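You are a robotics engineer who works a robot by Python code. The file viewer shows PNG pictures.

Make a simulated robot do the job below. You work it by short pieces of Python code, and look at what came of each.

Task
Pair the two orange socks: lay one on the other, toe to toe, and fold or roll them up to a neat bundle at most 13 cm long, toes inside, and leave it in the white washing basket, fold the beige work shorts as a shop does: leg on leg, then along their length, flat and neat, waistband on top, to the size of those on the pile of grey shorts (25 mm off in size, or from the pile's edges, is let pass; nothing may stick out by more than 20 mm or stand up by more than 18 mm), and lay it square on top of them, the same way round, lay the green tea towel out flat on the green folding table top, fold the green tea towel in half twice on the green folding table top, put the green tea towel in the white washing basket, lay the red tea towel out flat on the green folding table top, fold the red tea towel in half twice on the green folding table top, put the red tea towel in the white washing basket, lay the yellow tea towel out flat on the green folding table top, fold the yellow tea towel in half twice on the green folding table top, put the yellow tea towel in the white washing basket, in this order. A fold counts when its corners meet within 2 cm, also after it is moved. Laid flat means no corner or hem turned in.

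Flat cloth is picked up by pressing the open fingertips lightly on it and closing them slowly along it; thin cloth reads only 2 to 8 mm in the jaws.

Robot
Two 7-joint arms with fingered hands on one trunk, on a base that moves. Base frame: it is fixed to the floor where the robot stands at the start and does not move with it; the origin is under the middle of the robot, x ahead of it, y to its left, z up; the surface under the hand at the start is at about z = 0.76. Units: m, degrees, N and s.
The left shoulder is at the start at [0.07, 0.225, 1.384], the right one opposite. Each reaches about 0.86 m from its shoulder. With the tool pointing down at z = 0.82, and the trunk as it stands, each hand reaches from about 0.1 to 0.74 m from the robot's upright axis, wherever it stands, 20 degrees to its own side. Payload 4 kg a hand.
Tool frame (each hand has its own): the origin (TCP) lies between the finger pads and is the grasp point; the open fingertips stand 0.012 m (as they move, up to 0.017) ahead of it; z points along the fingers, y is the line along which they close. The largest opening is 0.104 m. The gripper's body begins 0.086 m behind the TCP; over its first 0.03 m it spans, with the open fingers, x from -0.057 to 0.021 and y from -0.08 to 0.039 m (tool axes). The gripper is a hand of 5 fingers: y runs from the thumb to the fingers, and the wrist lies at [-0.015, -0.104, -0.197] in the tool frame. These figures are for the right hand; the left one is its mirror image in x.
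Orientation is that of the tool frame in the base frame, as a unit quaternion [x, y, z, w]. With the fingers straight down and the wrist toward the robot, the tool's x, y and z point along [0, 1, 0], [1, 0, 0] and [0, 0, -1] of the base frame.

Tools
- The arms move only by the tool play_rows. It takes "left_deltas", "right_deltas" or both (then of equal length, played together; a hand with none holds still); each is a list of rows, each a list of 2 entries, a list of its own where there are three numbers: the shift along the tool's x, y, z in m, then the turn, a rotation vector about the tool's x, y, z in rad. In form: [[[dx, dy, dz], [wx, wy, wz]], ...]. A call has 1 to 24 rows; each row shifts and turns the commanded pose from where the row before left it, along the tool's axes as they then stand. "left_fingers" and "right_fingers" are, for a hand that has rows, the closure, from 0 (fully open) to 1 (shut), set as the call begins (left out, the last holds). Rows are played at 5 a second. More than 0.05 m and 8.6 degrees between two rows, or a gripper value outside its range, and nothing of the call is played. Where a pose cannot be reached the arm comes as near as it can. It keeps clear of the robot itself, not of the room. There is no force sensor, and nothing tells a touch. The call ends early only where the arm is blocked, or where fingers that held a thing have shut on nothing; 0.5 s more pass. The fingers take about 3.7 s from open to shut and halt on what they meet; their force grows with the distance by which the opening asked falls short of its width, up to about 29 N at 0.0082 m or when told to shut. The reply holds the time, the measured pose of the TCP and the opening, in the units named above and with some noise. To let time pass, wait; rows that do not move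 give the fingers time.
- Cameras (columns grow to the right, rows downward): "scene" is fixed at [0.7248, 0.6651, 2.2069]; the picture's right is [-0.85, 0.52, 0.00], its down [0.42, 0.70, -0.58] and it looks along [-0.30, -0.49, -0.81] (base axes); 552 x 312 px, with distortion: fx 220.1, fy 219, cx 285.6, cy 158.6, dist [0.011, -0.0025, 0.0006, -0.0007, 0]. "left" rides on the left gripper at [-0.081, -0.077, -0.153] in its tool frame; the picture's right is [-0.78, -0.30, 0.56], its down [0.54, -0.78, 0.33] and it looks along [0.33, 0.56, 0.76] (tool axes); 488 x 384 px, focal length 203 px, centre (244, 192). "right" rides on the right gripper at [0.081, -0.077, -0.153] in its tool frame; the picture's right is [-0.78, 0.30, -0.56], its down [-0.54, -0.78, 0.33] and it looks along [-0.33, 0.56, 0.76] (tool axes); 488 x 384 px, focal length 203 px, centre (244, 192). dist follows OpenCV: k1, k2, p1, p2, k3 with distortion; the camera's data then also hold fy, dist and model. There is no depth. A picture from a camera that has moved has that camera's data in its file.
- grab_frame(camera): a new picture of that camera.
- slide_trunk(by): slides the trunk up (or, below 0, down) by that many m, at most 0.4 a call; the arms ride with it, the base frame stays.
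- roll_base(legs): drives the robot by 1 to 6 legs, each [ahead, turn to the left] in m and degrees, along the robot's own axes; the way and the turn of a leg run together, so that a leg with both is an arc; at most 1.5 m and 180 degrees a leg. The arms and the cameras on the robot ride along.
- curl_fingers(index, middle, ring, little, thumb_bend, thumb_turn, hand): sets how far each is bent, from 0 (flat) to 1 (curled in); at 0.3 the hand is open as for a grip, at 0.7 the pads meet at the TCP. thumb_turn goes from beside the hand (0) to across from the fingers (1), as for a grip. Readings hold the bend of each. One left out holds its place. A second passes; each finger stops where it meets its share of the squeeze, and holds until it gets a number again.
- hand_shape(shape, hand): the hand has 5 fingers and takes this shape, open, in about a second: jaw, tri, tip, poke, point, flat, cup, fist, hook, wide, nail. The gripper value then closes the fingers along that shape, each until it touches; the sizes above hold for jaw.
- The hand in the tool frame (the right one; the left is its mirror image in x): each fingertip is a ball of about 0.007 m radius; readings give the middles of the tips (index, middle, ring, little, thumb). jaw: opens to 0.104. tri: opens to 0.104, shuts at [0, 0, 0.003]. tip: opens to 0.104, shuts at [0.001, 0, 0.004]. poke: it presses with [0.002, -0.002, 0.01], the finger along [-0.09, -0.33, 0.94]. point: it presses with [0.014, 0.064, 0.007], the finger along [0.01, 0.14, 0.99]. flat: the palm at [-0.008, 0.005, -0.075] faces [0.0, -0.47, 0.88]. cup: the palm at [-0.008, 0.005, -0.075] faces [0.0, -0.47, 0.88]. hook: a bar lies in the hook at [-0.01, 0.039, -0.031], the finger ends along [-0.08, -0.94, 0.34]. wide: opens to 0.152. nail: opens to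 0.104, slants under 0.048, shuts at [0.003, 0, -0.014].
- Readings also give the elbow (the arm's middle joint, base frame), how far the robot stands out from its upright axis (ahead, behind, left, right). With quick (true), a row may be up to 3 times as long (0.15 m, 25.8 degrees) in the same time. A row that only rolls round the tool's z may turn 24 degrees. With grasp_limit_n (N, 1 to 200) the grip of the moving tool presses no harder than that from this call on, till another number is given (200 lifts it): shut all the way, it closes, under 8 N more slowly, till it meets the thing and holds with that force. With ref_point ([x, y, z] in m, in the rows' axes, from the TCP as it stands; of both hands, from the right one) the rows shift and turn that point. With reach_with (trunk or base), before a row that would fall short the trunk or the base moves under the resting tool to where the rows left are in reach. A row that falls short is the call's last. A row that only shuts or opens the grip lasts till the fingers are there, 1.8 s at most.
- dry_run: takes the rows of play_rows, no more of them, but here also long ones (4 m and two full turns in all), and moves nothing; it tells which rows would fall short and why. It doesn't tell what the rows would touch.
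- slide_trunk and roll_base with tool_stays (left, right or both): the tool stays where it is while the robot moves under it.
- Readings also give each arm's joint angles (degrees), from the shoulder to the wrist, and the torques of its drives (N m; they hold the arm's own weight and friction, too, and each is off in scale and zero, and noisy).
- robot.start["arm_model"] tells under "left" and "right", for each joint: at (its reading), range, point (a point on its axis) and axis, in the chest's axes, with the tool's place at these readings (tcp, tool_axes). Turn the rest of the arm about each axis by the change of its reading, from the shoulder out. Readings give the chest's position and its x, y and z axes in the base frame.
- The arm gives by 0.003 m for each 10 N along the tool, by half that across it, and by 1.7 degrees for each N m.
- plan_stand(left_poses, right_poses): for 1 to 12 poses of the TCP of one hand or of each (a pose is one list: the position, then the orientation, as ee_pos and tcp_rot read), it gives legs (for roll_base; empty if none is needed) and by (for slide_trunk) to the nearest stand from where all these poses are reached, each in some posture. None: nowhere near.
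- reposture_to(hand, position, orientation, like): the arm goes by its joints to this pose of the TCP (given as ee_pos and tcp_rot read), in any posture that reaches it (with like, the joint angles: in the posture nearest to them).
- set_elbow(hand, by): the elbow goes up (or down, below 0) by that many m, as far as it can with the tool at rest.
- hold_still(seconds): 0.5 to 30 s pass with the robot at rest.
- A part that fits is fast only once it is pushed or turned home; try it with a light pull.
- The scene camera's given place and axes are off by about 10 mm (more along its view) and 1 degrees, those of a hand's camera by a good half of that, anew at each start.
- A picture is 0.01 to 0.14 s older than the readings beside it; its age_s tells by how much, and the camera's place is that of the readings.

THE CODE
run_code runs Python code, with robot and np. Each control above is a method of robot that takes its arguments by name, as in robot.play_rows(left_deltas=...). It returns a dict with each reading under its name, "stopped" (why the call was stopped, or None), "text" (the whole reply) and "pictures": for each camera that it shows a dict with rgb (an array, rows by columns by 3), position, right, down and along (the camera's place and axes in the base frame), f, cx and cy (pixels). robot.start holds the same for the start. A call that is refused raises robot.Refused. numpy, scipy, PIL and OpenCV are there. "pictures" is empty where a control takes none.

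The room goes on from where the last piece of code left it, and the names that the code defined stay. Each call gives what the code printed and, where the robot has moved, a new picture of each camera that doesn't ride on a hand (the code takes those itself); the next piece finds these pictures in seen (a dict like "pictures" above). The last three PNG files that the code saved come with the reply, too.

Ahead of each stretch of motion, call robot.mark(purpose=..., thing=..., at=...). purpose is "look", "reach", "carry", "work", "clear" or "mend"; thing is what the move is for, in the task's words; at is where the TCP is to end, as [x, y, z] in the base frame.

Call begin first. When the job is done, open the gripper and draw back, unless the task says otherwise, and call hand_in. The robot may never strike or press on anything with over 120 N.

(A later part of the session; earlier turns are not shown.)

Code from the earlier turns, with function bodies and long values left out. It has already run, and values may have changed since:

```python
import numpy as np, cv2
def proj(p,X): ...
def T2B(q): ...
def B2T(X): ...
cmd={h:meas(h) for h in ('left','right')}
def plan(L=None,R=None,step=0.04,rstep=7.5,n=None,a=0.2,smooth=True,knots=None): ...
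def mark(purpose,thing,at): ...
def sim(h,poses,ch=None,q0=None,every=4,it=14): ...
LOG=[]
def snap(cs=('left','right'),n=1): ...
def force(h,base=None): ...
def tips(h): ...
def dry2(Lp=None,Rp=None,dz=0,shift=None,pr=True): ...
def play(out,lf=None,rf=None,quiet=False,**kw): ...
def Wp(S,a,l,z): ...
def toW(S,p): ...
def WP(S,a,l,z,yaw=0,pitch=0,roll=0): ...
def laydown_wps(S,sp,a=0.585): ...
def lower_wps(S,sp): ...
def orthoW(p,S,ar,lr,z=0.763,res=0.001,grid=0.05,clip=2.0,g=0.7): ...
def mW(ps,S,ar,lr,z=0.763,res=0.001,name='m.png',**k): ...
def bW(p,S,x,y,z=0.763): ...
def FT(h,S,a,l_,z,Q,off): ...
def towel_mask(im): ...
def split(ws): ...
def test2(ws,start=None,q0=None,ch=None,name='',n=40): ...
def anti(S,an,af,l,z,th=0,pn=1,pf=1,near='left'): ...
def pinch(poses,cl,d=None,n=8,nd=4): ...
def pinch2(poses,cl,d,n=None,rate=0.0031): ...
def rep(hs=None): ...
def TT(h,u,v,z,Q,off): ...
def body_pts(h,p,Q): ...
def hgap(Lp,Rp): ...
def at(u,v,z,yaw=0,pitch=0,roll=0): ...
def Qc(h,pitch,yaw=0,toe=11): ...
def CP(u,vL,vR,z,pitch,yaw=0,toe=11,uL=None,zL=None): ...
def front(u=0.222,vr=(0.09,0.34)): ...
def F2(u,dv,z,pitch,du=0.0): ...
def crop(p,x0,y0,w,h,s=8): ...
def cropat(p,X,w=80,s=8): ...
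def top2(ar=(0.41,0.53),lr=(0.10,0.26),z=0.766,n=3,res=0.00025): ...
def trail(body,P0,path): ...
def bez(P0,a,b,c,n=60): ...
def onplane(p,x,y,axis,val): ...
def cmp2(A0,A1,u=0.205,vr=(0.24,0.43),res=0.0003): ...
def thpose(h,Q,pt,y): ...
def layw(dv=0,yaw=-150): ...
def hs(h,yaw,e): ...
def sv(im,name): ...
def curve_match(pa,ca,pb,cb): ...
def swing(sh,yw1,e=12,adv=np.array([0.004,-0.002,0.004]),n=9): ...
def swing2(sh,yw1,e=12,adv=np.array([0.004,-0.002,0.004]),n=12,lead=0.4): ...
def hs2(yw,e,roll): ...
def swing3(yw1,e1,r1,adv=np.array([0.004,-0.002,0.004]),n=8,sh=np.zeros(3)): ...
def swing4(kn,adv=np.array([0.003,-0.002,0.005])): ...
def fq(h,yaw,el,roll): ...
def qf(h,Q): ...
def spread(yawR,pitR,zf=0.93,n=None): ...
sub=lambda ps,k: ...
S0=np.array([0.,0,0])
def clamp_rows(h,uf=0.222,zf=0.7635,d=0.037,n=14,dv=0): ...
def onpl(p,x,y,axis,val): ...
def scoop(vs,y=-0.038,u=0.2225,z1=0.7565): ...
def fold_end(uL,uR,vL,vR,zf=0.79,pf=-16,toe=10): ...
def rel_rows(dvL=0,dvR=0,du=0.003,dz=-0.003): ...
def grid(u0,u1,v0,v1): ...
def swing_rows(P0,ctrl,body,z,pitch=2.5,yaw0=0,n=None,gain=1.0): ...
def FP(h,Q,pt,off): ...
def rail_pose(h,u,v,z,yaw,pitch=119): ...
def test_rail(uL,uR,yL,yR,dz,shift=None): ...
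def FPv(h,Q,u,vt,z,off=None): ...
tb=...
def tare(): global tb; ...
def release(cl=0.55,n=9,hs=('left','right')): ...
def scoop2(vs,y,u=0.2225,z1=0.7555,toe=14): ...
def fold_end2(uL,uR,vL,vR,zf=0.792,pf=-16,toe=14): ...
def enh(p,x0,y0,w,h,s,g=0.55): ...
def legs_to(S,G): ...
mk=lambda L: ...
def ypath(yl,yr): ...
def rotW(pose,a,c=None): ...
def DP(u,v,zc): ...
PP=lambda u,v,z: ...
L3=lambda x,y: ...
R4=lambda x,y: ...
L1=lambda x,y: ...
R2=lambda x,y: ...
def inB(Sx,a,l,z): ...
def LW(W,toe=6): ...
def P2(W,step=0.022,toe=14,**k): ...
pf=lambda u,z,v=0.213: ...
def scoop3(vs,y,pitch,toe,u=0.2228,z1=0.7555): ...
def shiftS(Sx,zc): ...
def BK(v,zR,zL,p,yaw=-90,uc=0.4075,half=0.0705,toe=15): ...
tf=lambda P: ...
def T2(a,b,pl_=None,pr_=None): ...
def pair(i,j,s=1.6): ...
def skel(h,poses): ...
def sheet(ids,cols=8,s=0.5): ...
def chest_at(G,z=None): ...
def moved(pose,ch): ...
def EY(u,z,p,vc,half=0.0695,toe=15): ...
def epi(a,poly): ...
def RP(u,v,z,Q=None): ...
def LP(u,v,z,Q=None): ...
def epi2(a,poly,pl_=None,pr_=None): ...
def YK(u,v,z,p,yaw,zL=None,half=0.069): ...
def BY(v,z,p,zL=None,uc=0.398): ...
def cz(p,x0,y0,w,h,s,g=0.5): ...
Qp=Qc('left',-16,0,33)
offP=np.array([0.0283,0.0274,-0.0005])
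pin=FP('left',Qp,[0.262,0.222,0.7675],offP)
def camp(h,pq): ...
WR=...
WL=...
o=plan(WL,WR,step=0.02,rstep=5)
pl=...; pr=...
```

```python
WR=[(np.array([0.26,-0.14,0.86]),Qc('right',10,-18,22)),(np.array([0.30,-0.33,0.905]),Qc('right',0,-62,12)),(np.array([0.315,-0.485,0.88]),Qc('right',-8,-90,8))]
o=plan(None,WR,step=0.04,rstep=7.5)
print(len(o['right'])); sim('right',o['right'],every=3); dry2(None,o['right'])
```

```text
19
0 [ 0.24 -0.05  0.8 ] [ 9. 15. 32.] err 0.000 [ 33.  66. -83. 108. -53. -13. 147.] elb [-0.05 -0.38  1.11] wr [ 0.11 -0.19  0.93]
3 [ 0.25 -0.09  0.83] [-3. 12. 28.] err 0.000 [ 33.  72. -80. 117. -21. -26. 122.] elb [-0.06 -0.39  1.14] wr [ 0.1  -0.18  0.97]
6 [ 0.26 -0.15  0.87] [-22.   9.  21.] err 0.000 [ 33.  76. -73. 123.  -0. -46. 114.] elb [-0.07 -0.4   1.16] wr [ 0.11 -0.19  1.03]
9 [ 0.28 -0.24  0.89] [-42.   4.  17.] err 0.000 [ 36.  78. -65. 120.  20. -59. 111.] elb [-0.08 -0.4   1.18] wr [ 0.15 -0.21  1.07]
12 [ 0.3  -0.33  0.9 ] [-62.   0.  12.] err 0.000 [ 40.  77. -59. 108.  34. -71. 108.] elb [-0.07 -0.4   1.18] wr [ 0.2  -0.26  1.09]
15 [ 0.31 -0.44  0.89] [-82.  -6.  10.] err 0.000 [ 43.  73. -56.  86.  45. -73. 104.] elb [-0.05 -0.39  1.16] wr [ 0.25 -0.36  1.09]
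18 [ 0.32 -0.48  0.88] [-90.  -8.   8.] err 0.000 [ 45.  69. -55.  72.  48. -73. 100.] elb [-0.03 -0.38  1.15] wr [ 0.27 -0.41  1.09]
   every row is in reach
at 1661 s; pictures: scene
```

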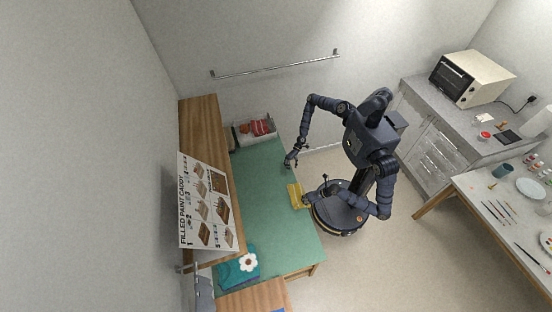

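```python
mark('mend','red tea towel',WR[-1][0])
play({'right':o['right'][:14]},quiet=True); pa=snap(('right',),n=4)[0]
play({'right':o['right'][14:]}); pb=snap(('right',),n=4)[0]
sv(pair(pb['id'],pa['id'],1.8),'a.png')
mW([pa,pb],S0,(0.25,0.47),(-0.67,-0.40),0.78,0.00035,'m.png')
print(B2T(pa['position']),B2T(pb['position']))
```

```text
right T [ 0.3157 -0.4861  0.8798] ypr [-89.9  -8.2   7.9] err mm [ 0.7 -1.1 -0.2] gap 0.0418 elbow [-0.015 -0.388  1.2  ] q [72.4, 71.5, -94.3, 71.1, 59.3, -64.7, 105.7]
 t 1666.0 base [-0.1601, 0.1919, -14.0] chest [-0.2023  0.1432  1.2389] stopped None
[ 0.3278 -0.2854  1.0719] [ 0.3768 -0.4378  1.0514]
at 1666 s; pictures: scene, a.png, m.png
```

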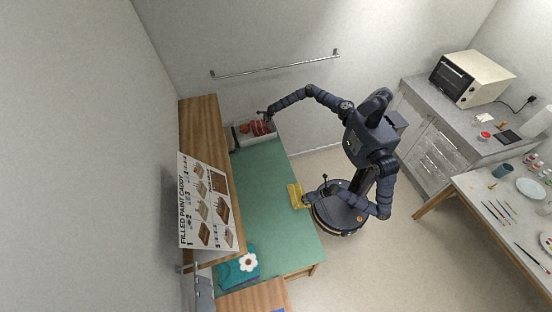

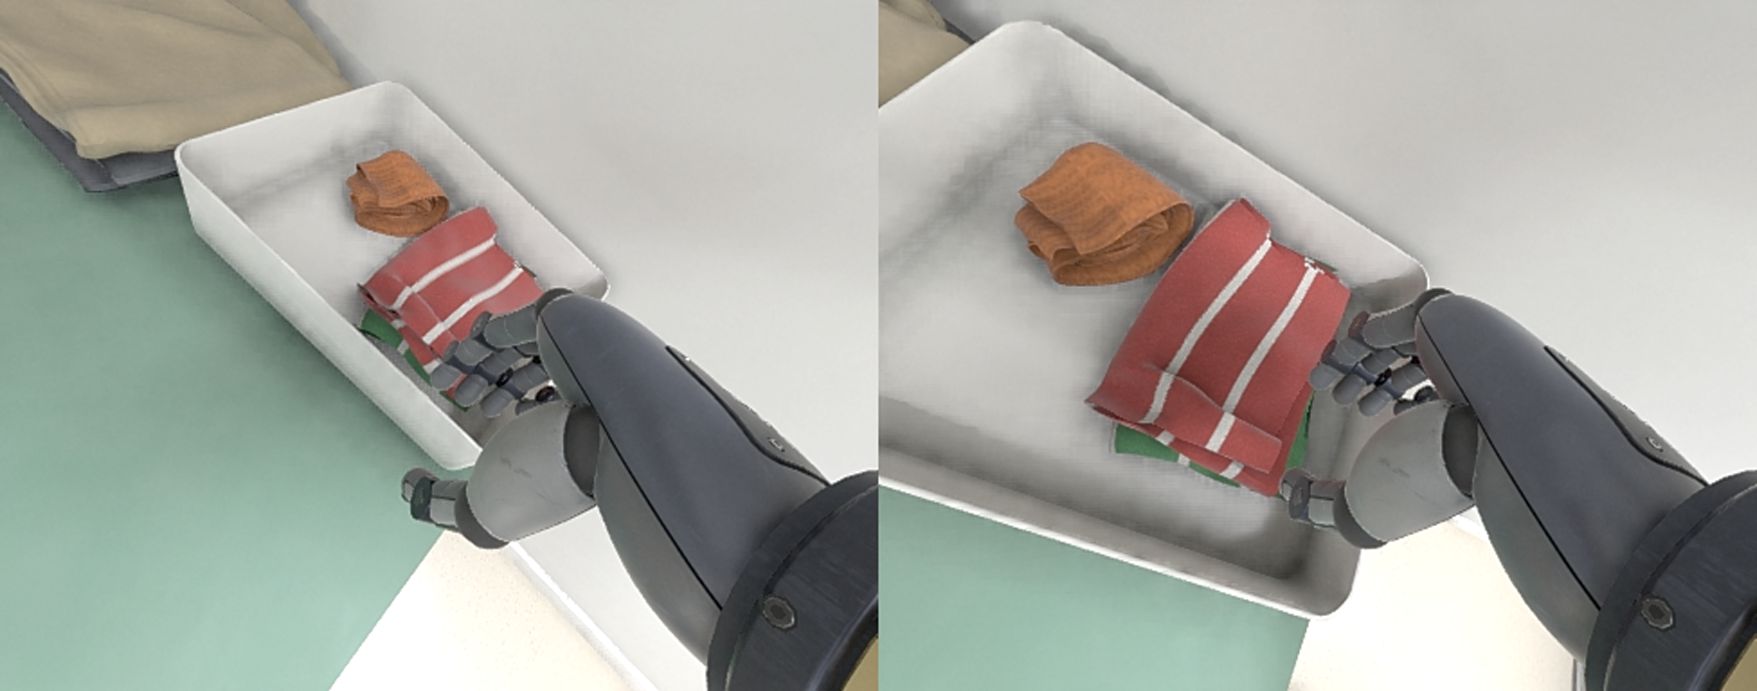

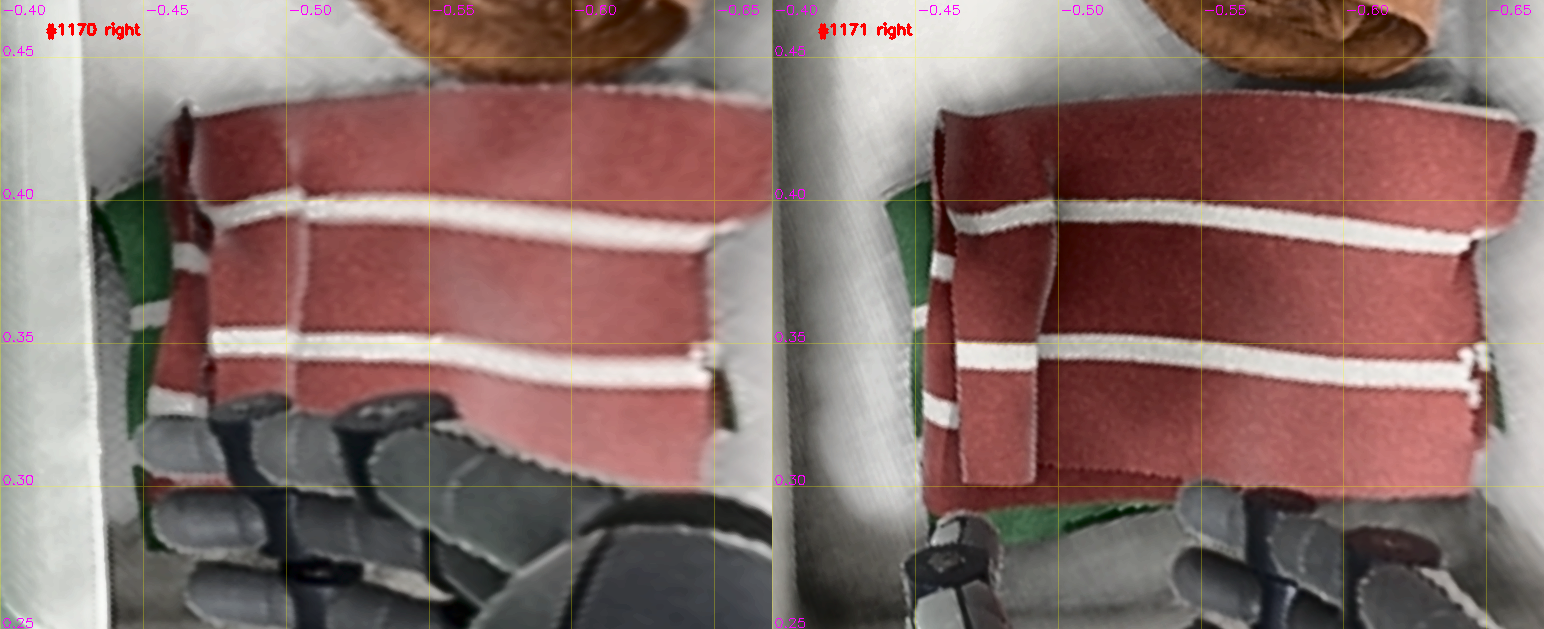

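```python
sv(np.hstack([cz(pa,190,140,80,90,10,0.6),cz(pb,140,195,100,90,10,0.6)]),'a.png')
for nm,a,b in [('s2 near',(219.5,170.5),(148.5,233.5)),('s2 crest',(228,160.3),(161.5,208)),('s1 near',(236.5,189.5),(184,249)),('s1 crest',(243.5,181),(193,230.5))]:
    print(nm,*T2(a,b,pa,pb))
```

```text
s2 near [ 0.391  -0.4625  0.8015] [0.0014 0.0014]
s2 crest [ 0.3961 -0.4948  0.7944] [0.0005 0.0005]
s1 near [ 0.3493 -0.4637  0.797 ] [0.0002 0.0002]
s1 crest [ 0.351  -0.4871  0.7956] [0.0011 0.0011]
at 1666 s; pictures: a.png
```

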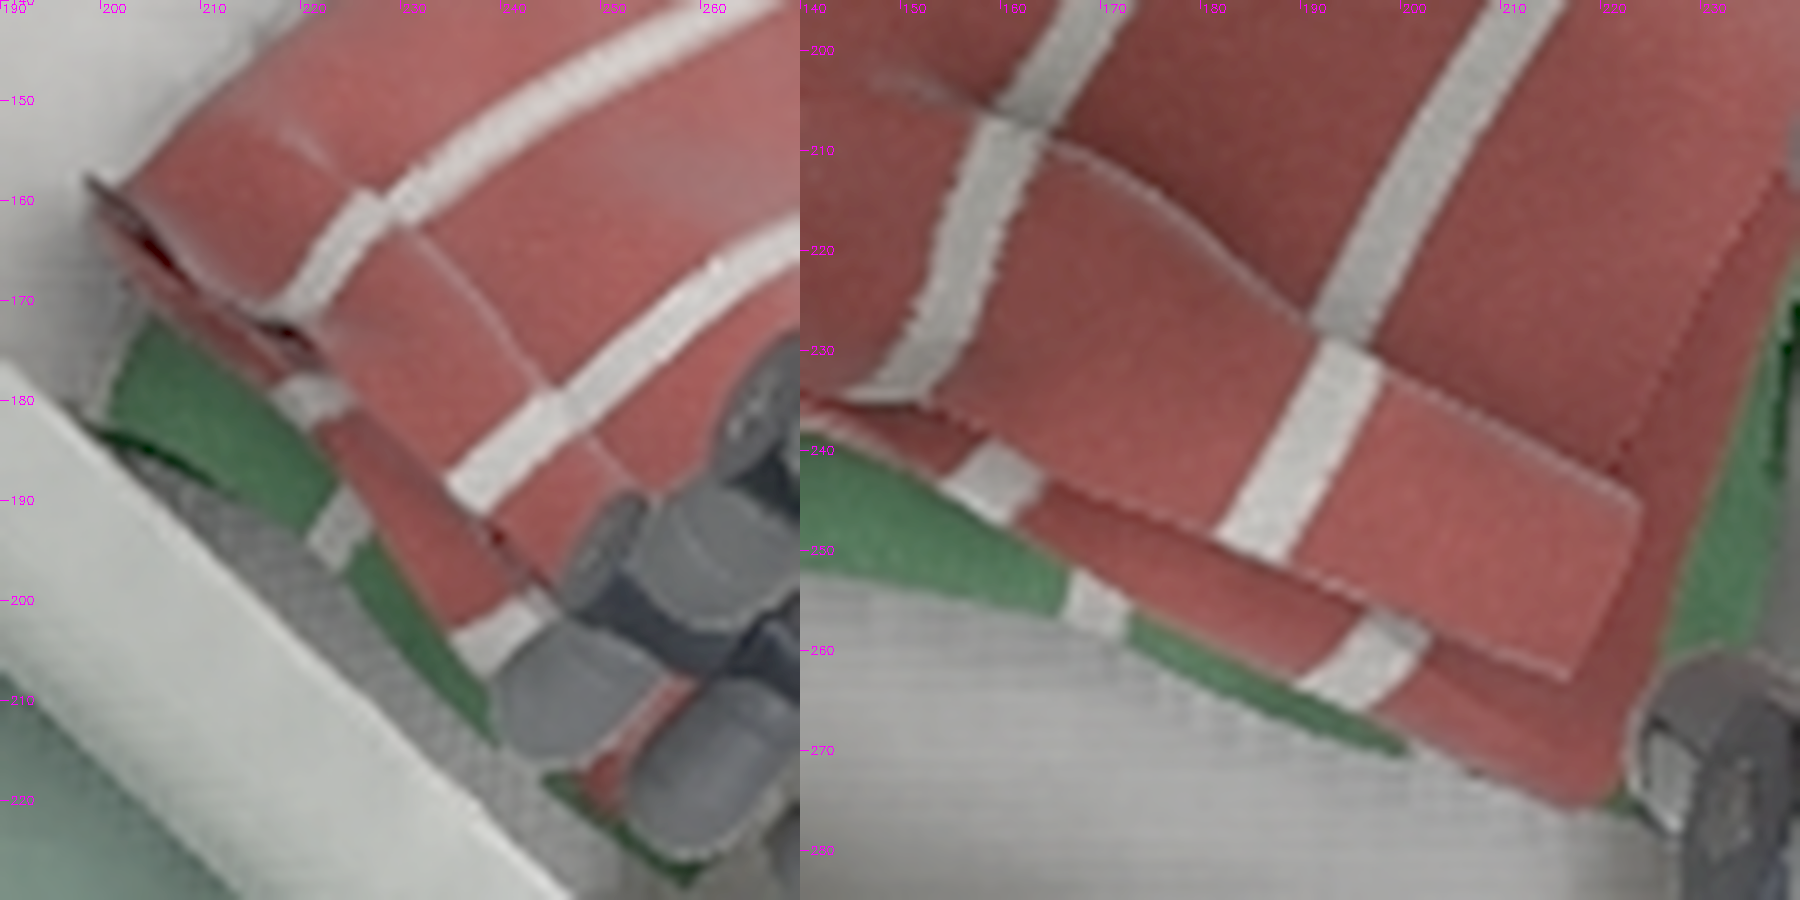

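```python
Qs=Qc('right',-24,-90,5); offM=np.array([-0.0105,0.0226,0.0045])
MP=lambda u,v,z,Q=Qs: FP('right',Q,[u,v,z],offM)
WR=[MP(0.322,-0.522,0.83,Qc('right',-19,-90,6)),MP(0.328,-0.520,0.795),MP(0.327,-0.505,0.7885),MP(0.325,-0.487,0.7875),MP(0.322,-0.470,0.7865)]
o=plan(None,WR,step=0.012,rstep=4)
print(len(o['right']))
tare()
if dry2(None,o['right']):
    play(o,rf=0.7); print(tips('right').round(4),force('right',tb['right']).round(1))
    pr=snap(('right',),n=6)[0]
    sv(enh(pr,0,0,488,384,2.5,0.7),'a.png')
    mW([pb,pr],S0,(0.25,0.47),(-0.67,-0.40),0.778,0.00035,'m.png')
```

```text
19
   every row is in reach
right T [ 0.3331 -0.4528  0.8004] ypr [-90.  -23.8   5.4] err mm [ 1.  -1.2 -0.2] gap 0.0316 elbow [ 0.032 -0.356  1.158] q [64.0, 59.7, -91.6, 48.6, 82.1, -57.0, 87.4]
 t 1670.1 base [-0.1601, 0.1919, -14.0] chest [-0.2023  0.1433  1.2392] stopped None
[[ 0.34   -0.4723  0.7873]
 [ 0.3219 -0.4715  0.7867]
 [ 0.3067 -0.473   0.7889]
 [ 0.2903 -0.4796  0.7976]
 [ 0.3334 -0.4312  0.8069]] [-1.3 -1.   4. ]
Traceback (most recent call last):
  File "code737", line 10, in <module>
    sv(enh(pr,0,0,488,384,2.5,0.7),'a.png')
       ~~~^^^^^^^^^^^^^^^^^^^^^^^^
  File "code482", line 3, in enh
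    im=np.array(Image.fromarray(p['rgb'][y0:y0+h,x0:x0+w]).resize((w*s,h*s),Image.BICUBIC)).astype(float)/255
                ~~~~~~~~~~~~~~~~~~~~~~~~~~~~~~~~~~~~~~~~~~~~~~~~~^^^^^^^^^^^^^^^^^^^^^^^^^
TypeError: 'float' object cannot be interpreted as an integer
at 1670 s; pictures: scene
```

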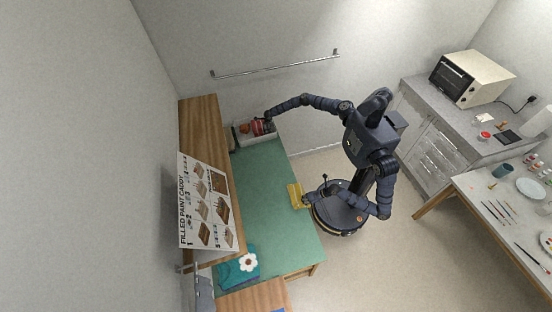

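```python
sv(enh(pr,0,0,488,384,3,0.7),'a.png')
mW([pb,pr],S0,(0.25,0.47),(-0.67,-0.40),0.778,0.00035,'m.png')
```

```text
at 1670 s; pictures: a.png, m.png
```

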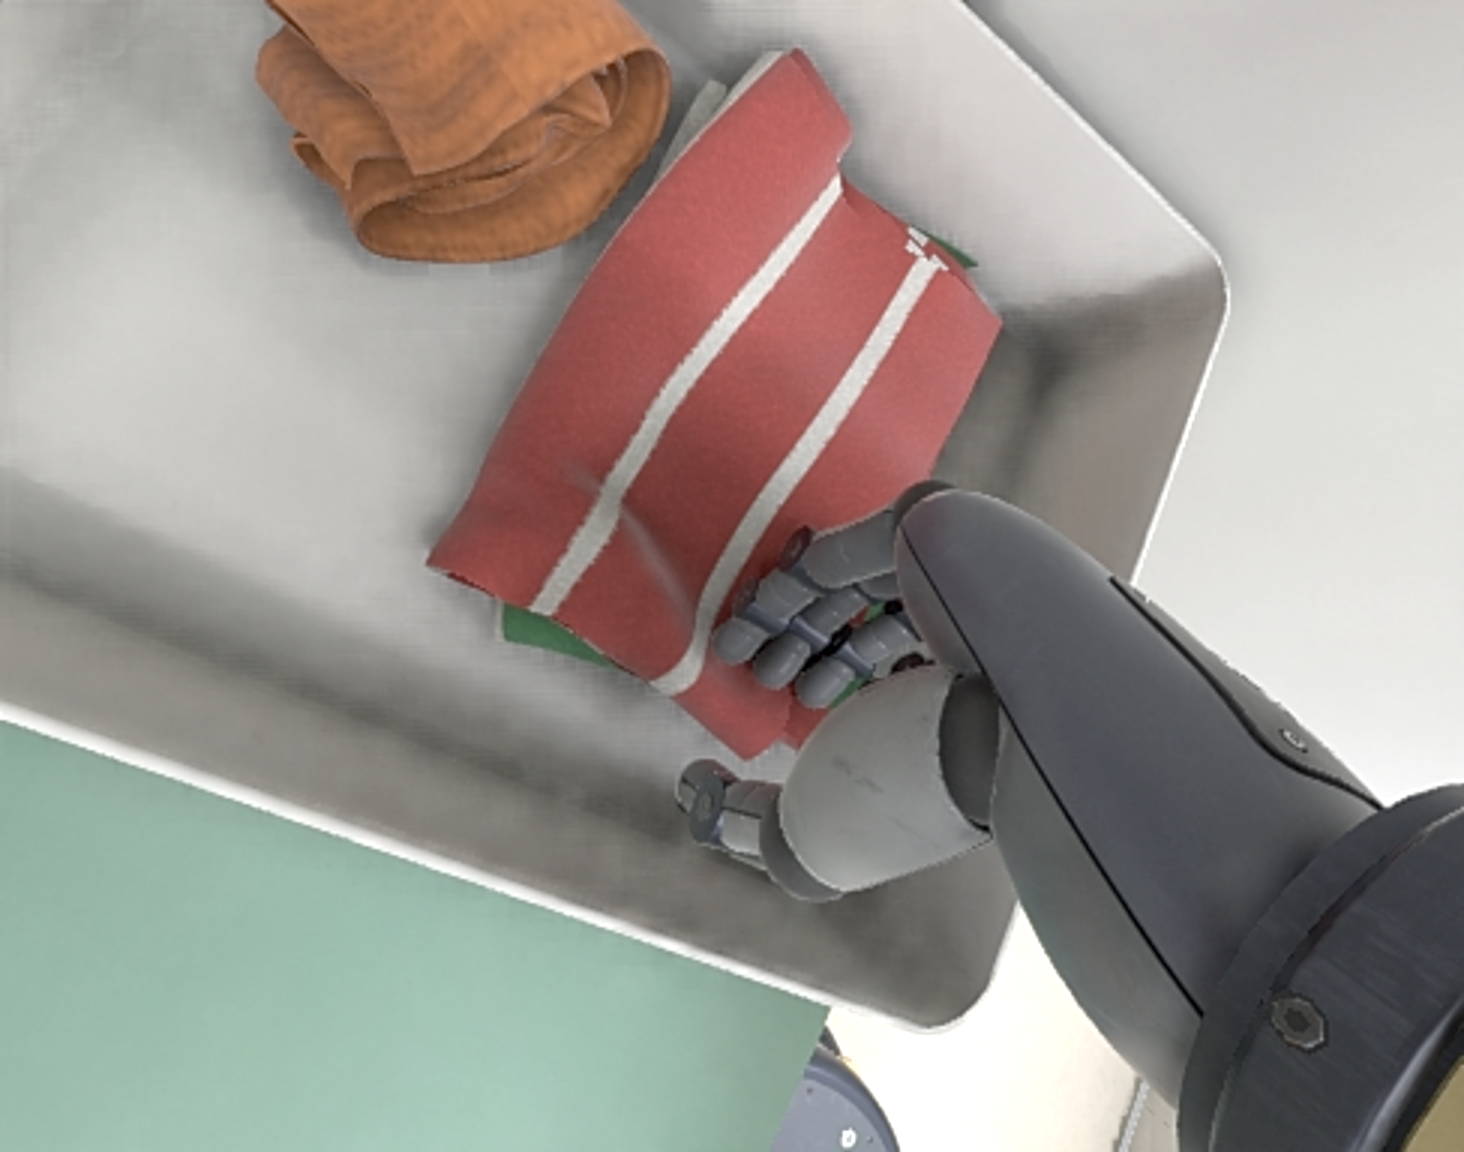

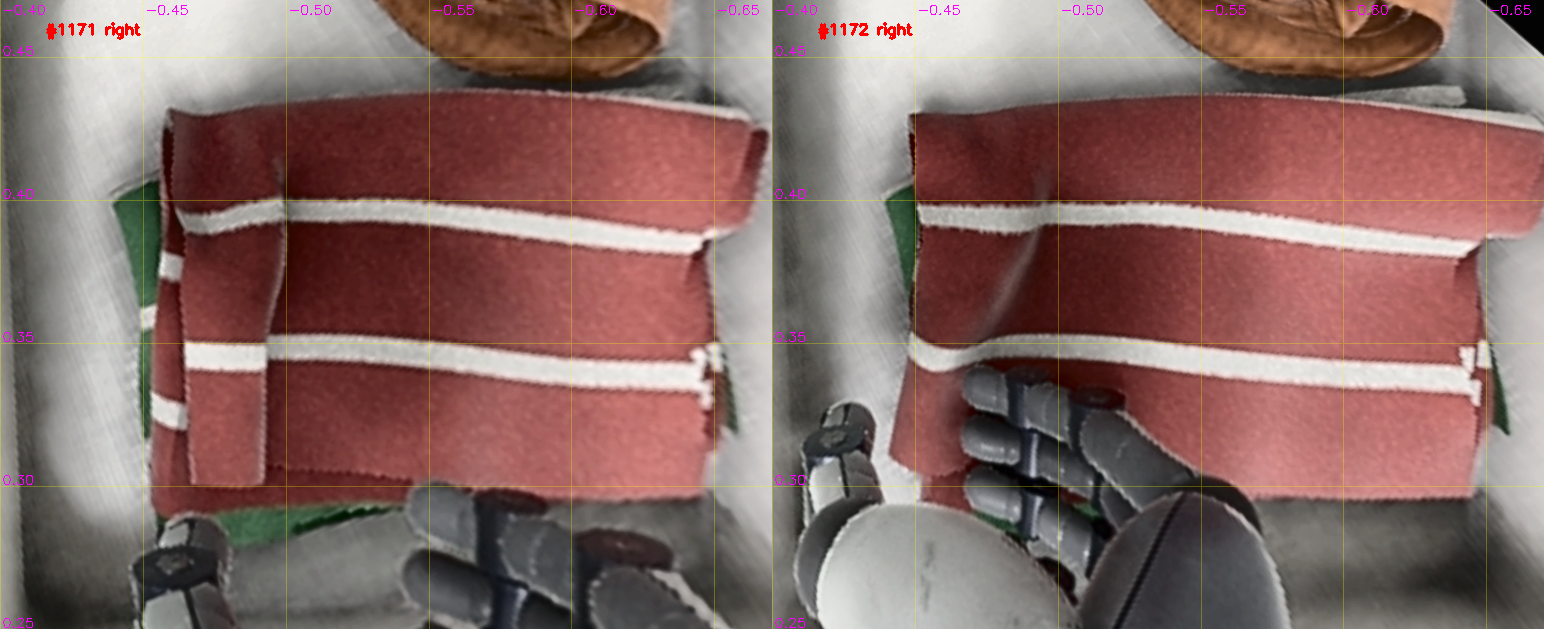

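```python
o=plan(None,[MP(0.3215,-0.470,0.7838),MP(0.311,-0.472,0.7830)],n=7)
play(o,quiet=True); print(tips('right')[:3].round(4),force('right',tb['right']).round(1))
p2=snap(('right',),n=6)[0]
mW([pr,p2],S0,(0.25,0.47),(-0.67,-0.40),0.778,0.00035,'m.png')
```

```text
[[ 0.3289 -0.474   0.7832]
 [ 0.3108 -0.4733  0.7826]
 [ 0.2956 -0.4747  0.7848]] [-1.4 -1.5  2.5]
at 1672 s; pictures: scene, m.png
```

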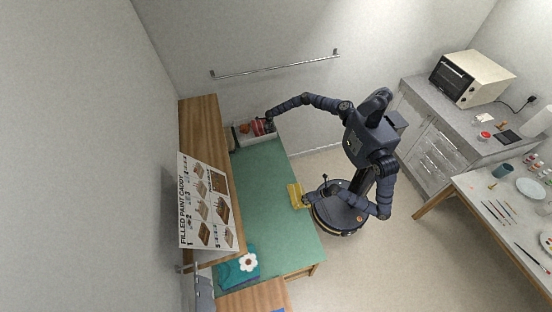

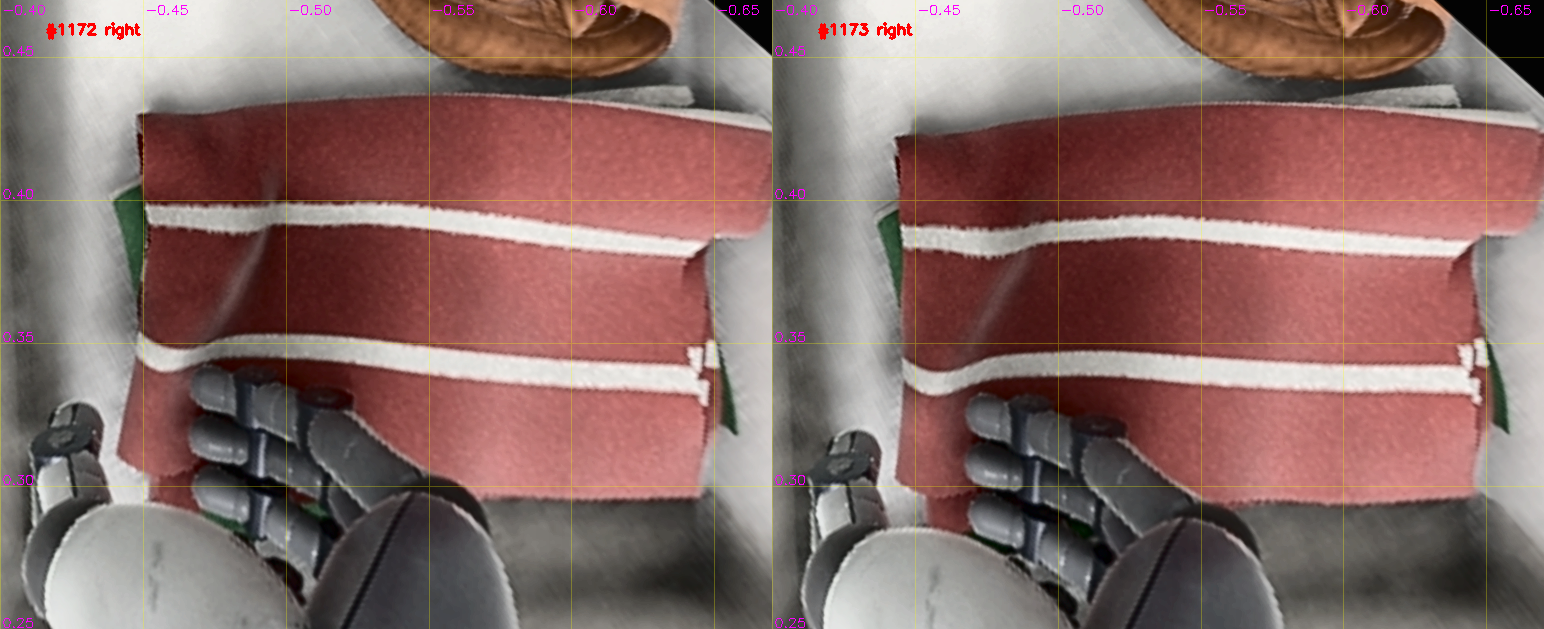

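```python
WR=[MP(0.311,-0.473,0.80),MP(0.29,-0.485,0.86,Qc('right',-14,-90,6))]
o=plan(None,WR,step=0.02,rstep=5)
if dry2(None,o['right']):
    play(o,quiet=True)
    p3=snap(('right',),n=8)[0]; print(B2T(p3['position']))
    mW([pb,p3],S0,(0.25,0.47),(-0.67,-0.40),0.776,0.00035,'m.png')
    x,y=proj(p3,T2B([0.30,-0.455,0.776])); print(x,y)
    sv(cz(p3,int(x)-60,int(y)-55,110,100,9,0.6),'a.png')
```

```text
every row is in reach
[ 0.3668 -0.4338  1.0441]
211.87172377471052 243.64334769190688
at 1673 s; pictures: scene, m.png, a.png
```

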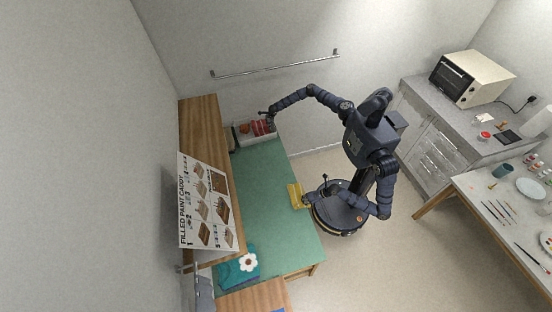

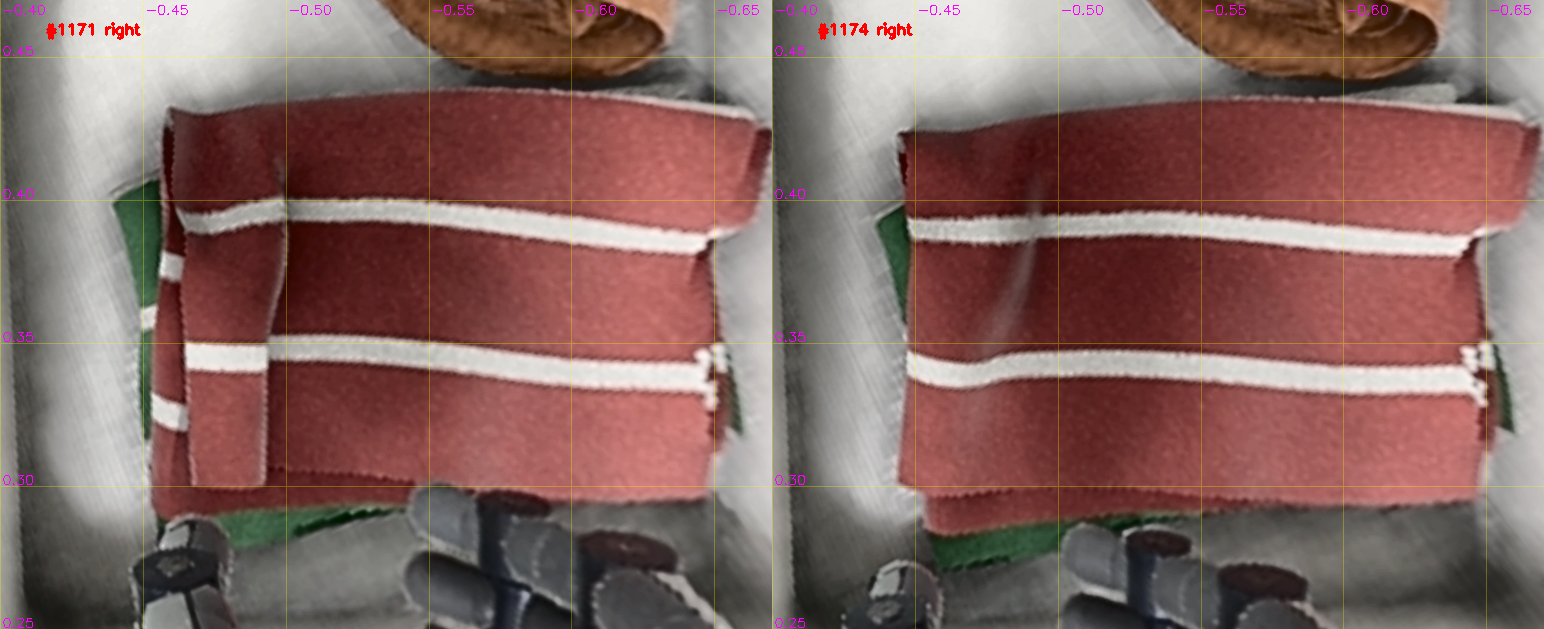

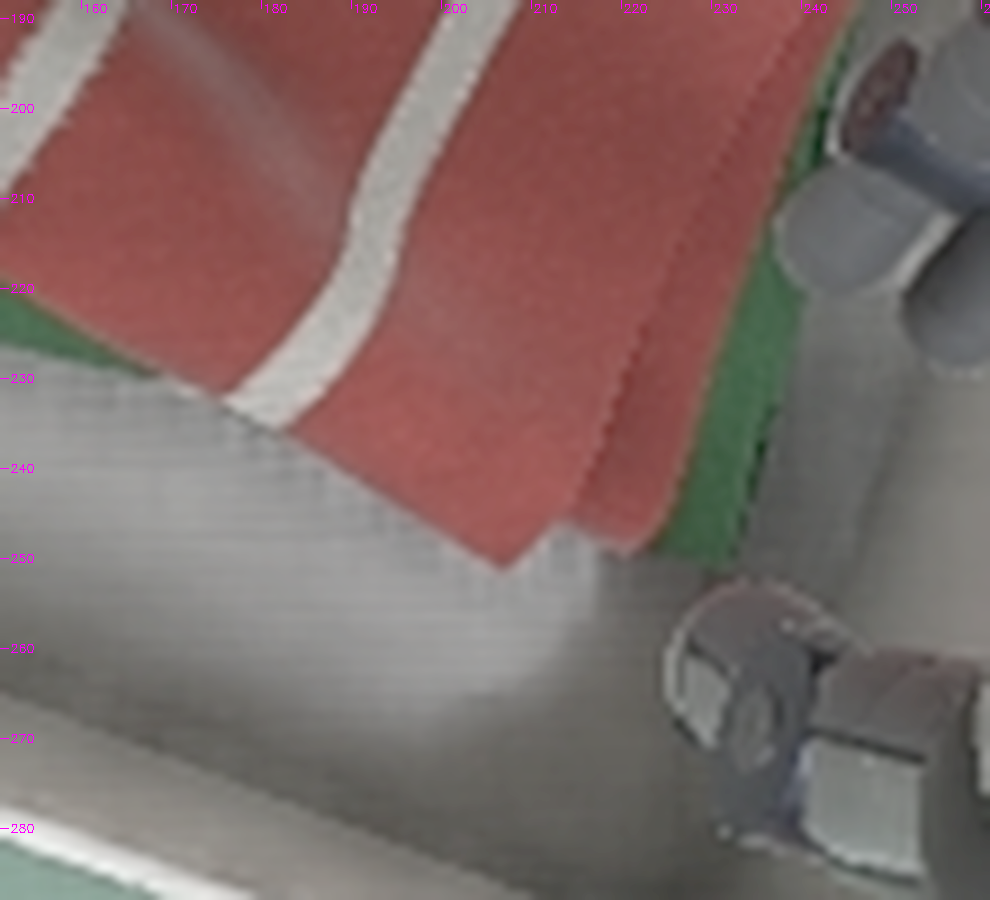

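```python
WR=[(np.array([0.295,-0.40,0.905]),Qc('right',-8,-78,8)),(np.array([0.27,-0.20,0.89]),Qc('right',-6,-42,10)),(np.array([0.245,0.0,0.83]),Qc('right',-12,-8,4)),RP(0.266,0.076,0.783)]
oR=plan(None,WR,step=0.042,rstep=7.5)['right']; n=len(oR)
WL=[FP('left',Qc('left',-5,0,25),[0.258,0.232,0.808],offP),FP('left',Qp,[0.262,0.222,0.786],offP)]
oL=plan(WL,None,n=10)['left']
o={'left':[cmd['left']]*(n-len(oL))+oL,'right':oR}
print(n,hgap(o['left'],o['right']))
if dry2(o['left'],o['right']):
    mark('mend','yellow tea towel',WR[-1][0])
    play(o,rf=0.6)
    pl,pr=snap(('left','right'),n=6); print(tips('right')[:2].round(4))
    mW([pl,pr],S0,(0.18,0.35),(0.05,0.18),0.767,0.00017,'m.png')
```

```text
18 0.029255514547716018
   every row is in reach
left T [0.2399 0.1979 0.8073] ypr [ -0.  -16.3 -33. ] err mm [ 0.1 -0.1 -0.7] gap 0.041 elbow [-0.073  0.485  0.936] q [7.8, 22.3, -29.6, 108.3, 32.3, -68.2, 49.2]
right T [0.2407 0.0695 0.7929] ypr [  0.3 -16.   -1.8] err mm [ 0.1 -0.8 -1.2] gap 0.0416 elbow [ 0.14  -0.225  1.12 ] q [67.2, 29.1, -104.9, 104.5, 40.5, -71.3, 88.8]
 t 1677.4 base [-0.1601, 0.1919, -14.0] chest [-0.2024  0.1434  1.2402] stopped None
[[0.2669 0.0751 0.7813]
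 [0.2665 0.0583 0.7817]]
at 1677 s; pictures: scene, m.png
```

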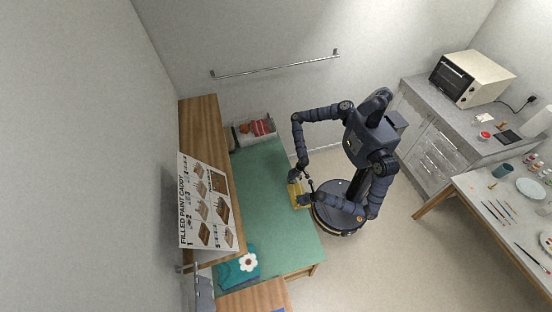

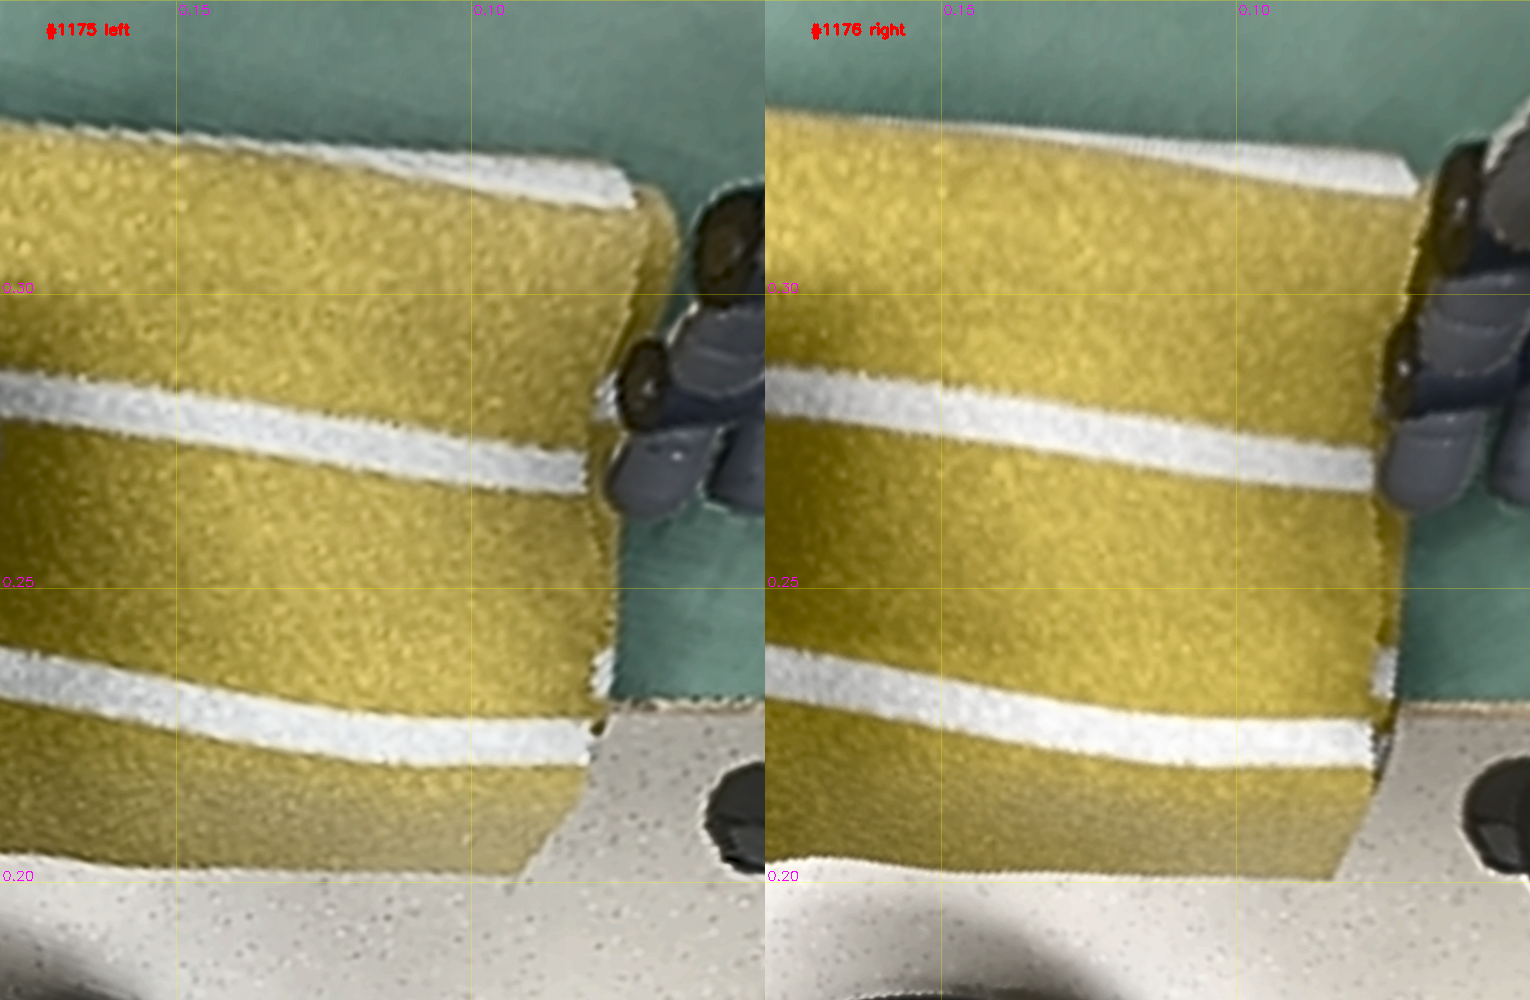

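```python
o=plan([pin],[RP(0.266,0.0742,0.7712)],n=4); play(o,quiet=True)
o=plan(None,[RP(0.2575,0.0738,0.7708)],n=4); play(o,quiet=True)
print(tips('right')[:2].round(4))
o=plan([FP('left',Qp,[0.262,0.222,0.783],offP)],[RP(0.257,0.069,0.785)],n=3); play(o,quiet=True)
pl,pr=snap(('left','right'),n=8)
mW([pl,pr],S0,(0.18,0.35),(0.05,0.18),0.767,0.00017,'m.png')
sv(pair(pr['id'],pl['id'],1.8),'a.png')
```

```text
[[0.2595 0.073  0.7706]
 [0.2593 0.0559 0.7721]]
at 1681 s; pictures: scene, m.png, a.png
```

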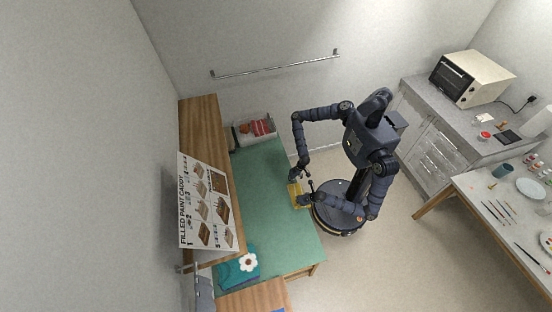

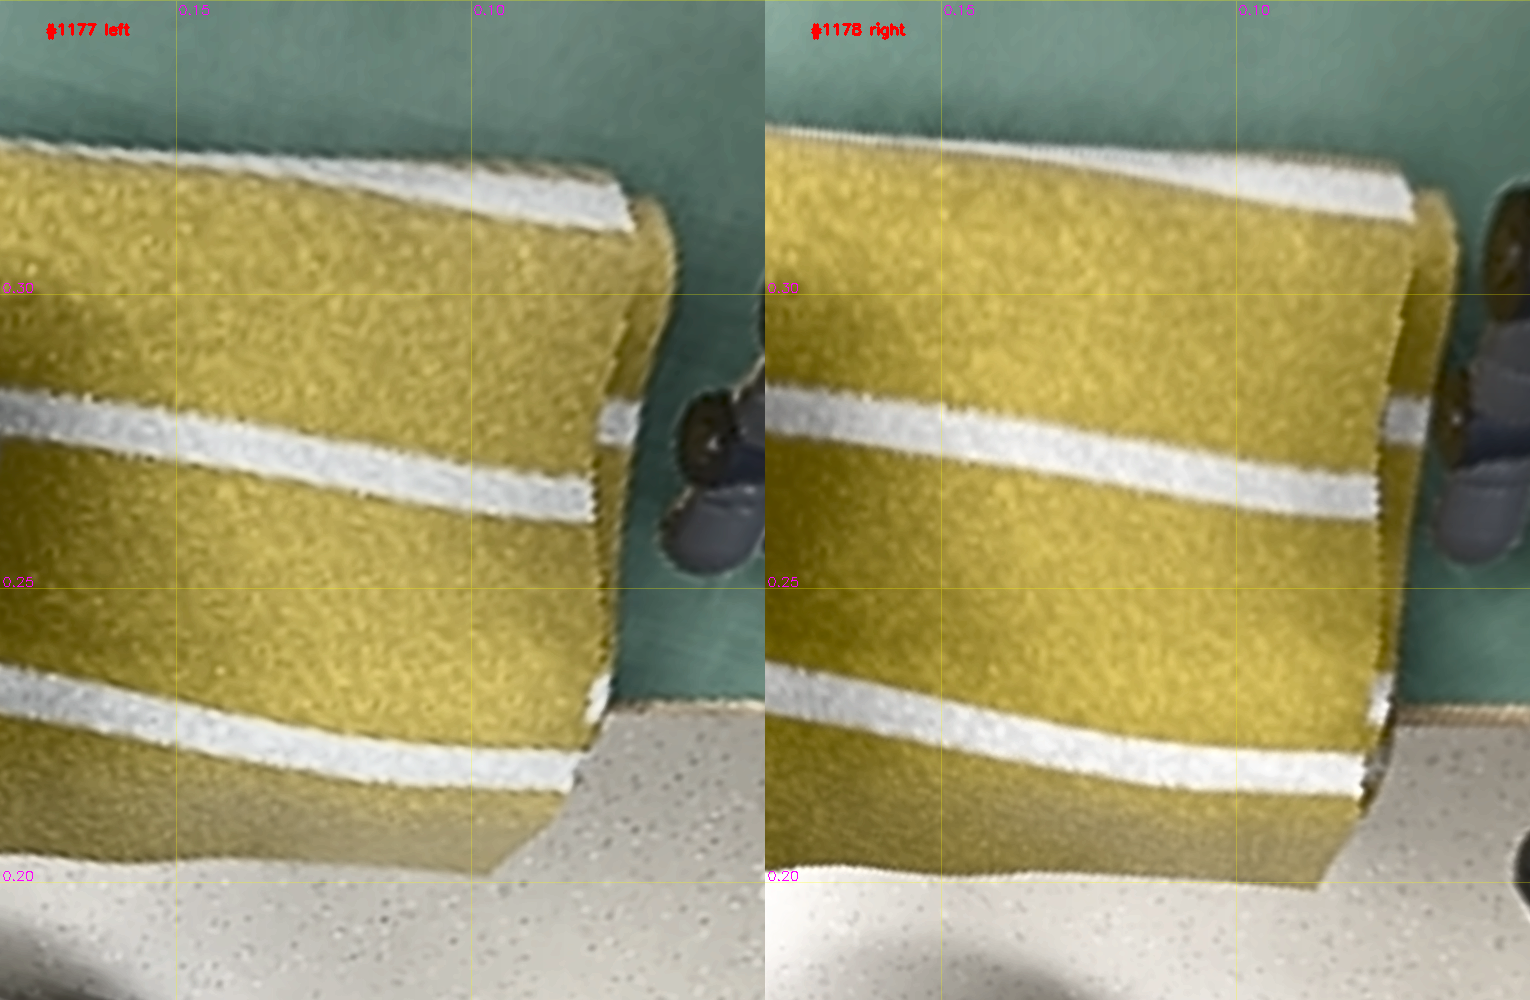

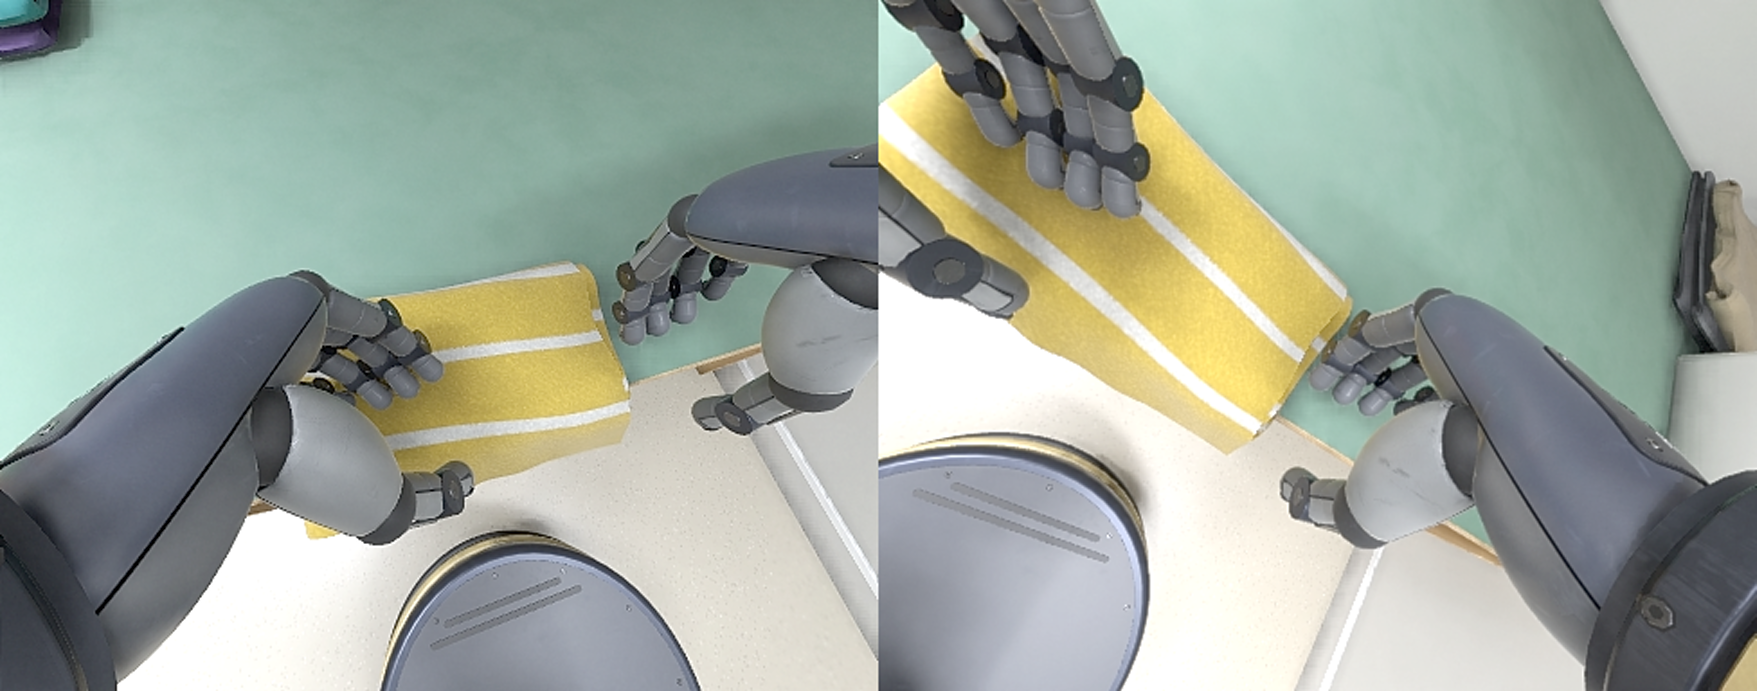

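```python
WL=[(np.array([0.225,0.232,0.83]),Qc('left',5,0,24)),(np.array([0.19,0.242,0.81]),Qc('left',40,0,17)),(np.array([0.165,0.245,0.762]),Qc('left',78,0,15))]
oL=plan(WL,None,step=0.03,rstep=7.5)['left']; n=len(oL)
WR=[RP(0.25,0.085,0.79),RP(0.240,0.108,0.787),RP(0.2385,0.112,0.7722)]
oR=plan(None,WR,n=9)['right']
o={'left':oL,'right':[cmd['right']]*(n-len(oR)-3)+oR+[oR[-1]]*3}
print(n,hgap(o['left'],o['right']),min(float(np.linalg.norm(camp('left',a)-camp('right',b))) for a,b in zip(o['left'],o['right'])))
sim('left',oL)
o['right']=[cmd['right']]*(n-len(oR))+oR
ok=dry2(o['left'],o['right'])
```

```text
17 0.03450723282264444 0.07268930121366572
0 [0.24 0.2  0.81] [  0. -15. -33.] err 0.000 [  8.  24. -31. 109.  32. -67.  51.] elb [-0.07  0.49  0.94] wr [0.18 0.32 0.99]
4 [0.22 0.23 0.83] [  0.   6. -24.] err 0.000 [ -2.  31. -33. 123.   9. -56.  53.] elb [-0.13  0.53  0.95] wr [0.1  0.33 0.99]
8 [0.2  0.24 0.82] [  0.  33. -19.] err 0.000 [-27.  18. -24. 119. -40. -19.  63.] elb [-0.26  0.47  0.95] wr [0.01 0.32 0.91]
12 [0.17 0.24 0.79] [  0.  62. -16.] err 0.000 [-34. -12.   2.  93. -33.  43.  28.] elb [-0.29  0.3   0.96] wr [-0.04  0.31  0.78]
16 [0.17 0.24 0.76] [  0.  78. -15.] err 0.000 [-23.  -3.  -7.  69. -10.  69.   6.] elb [-0.24  0.35  0.93] wr [-0.04  0.31  0.7 ]
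   every row is in reach
at 1681 s; pictures: scene
```

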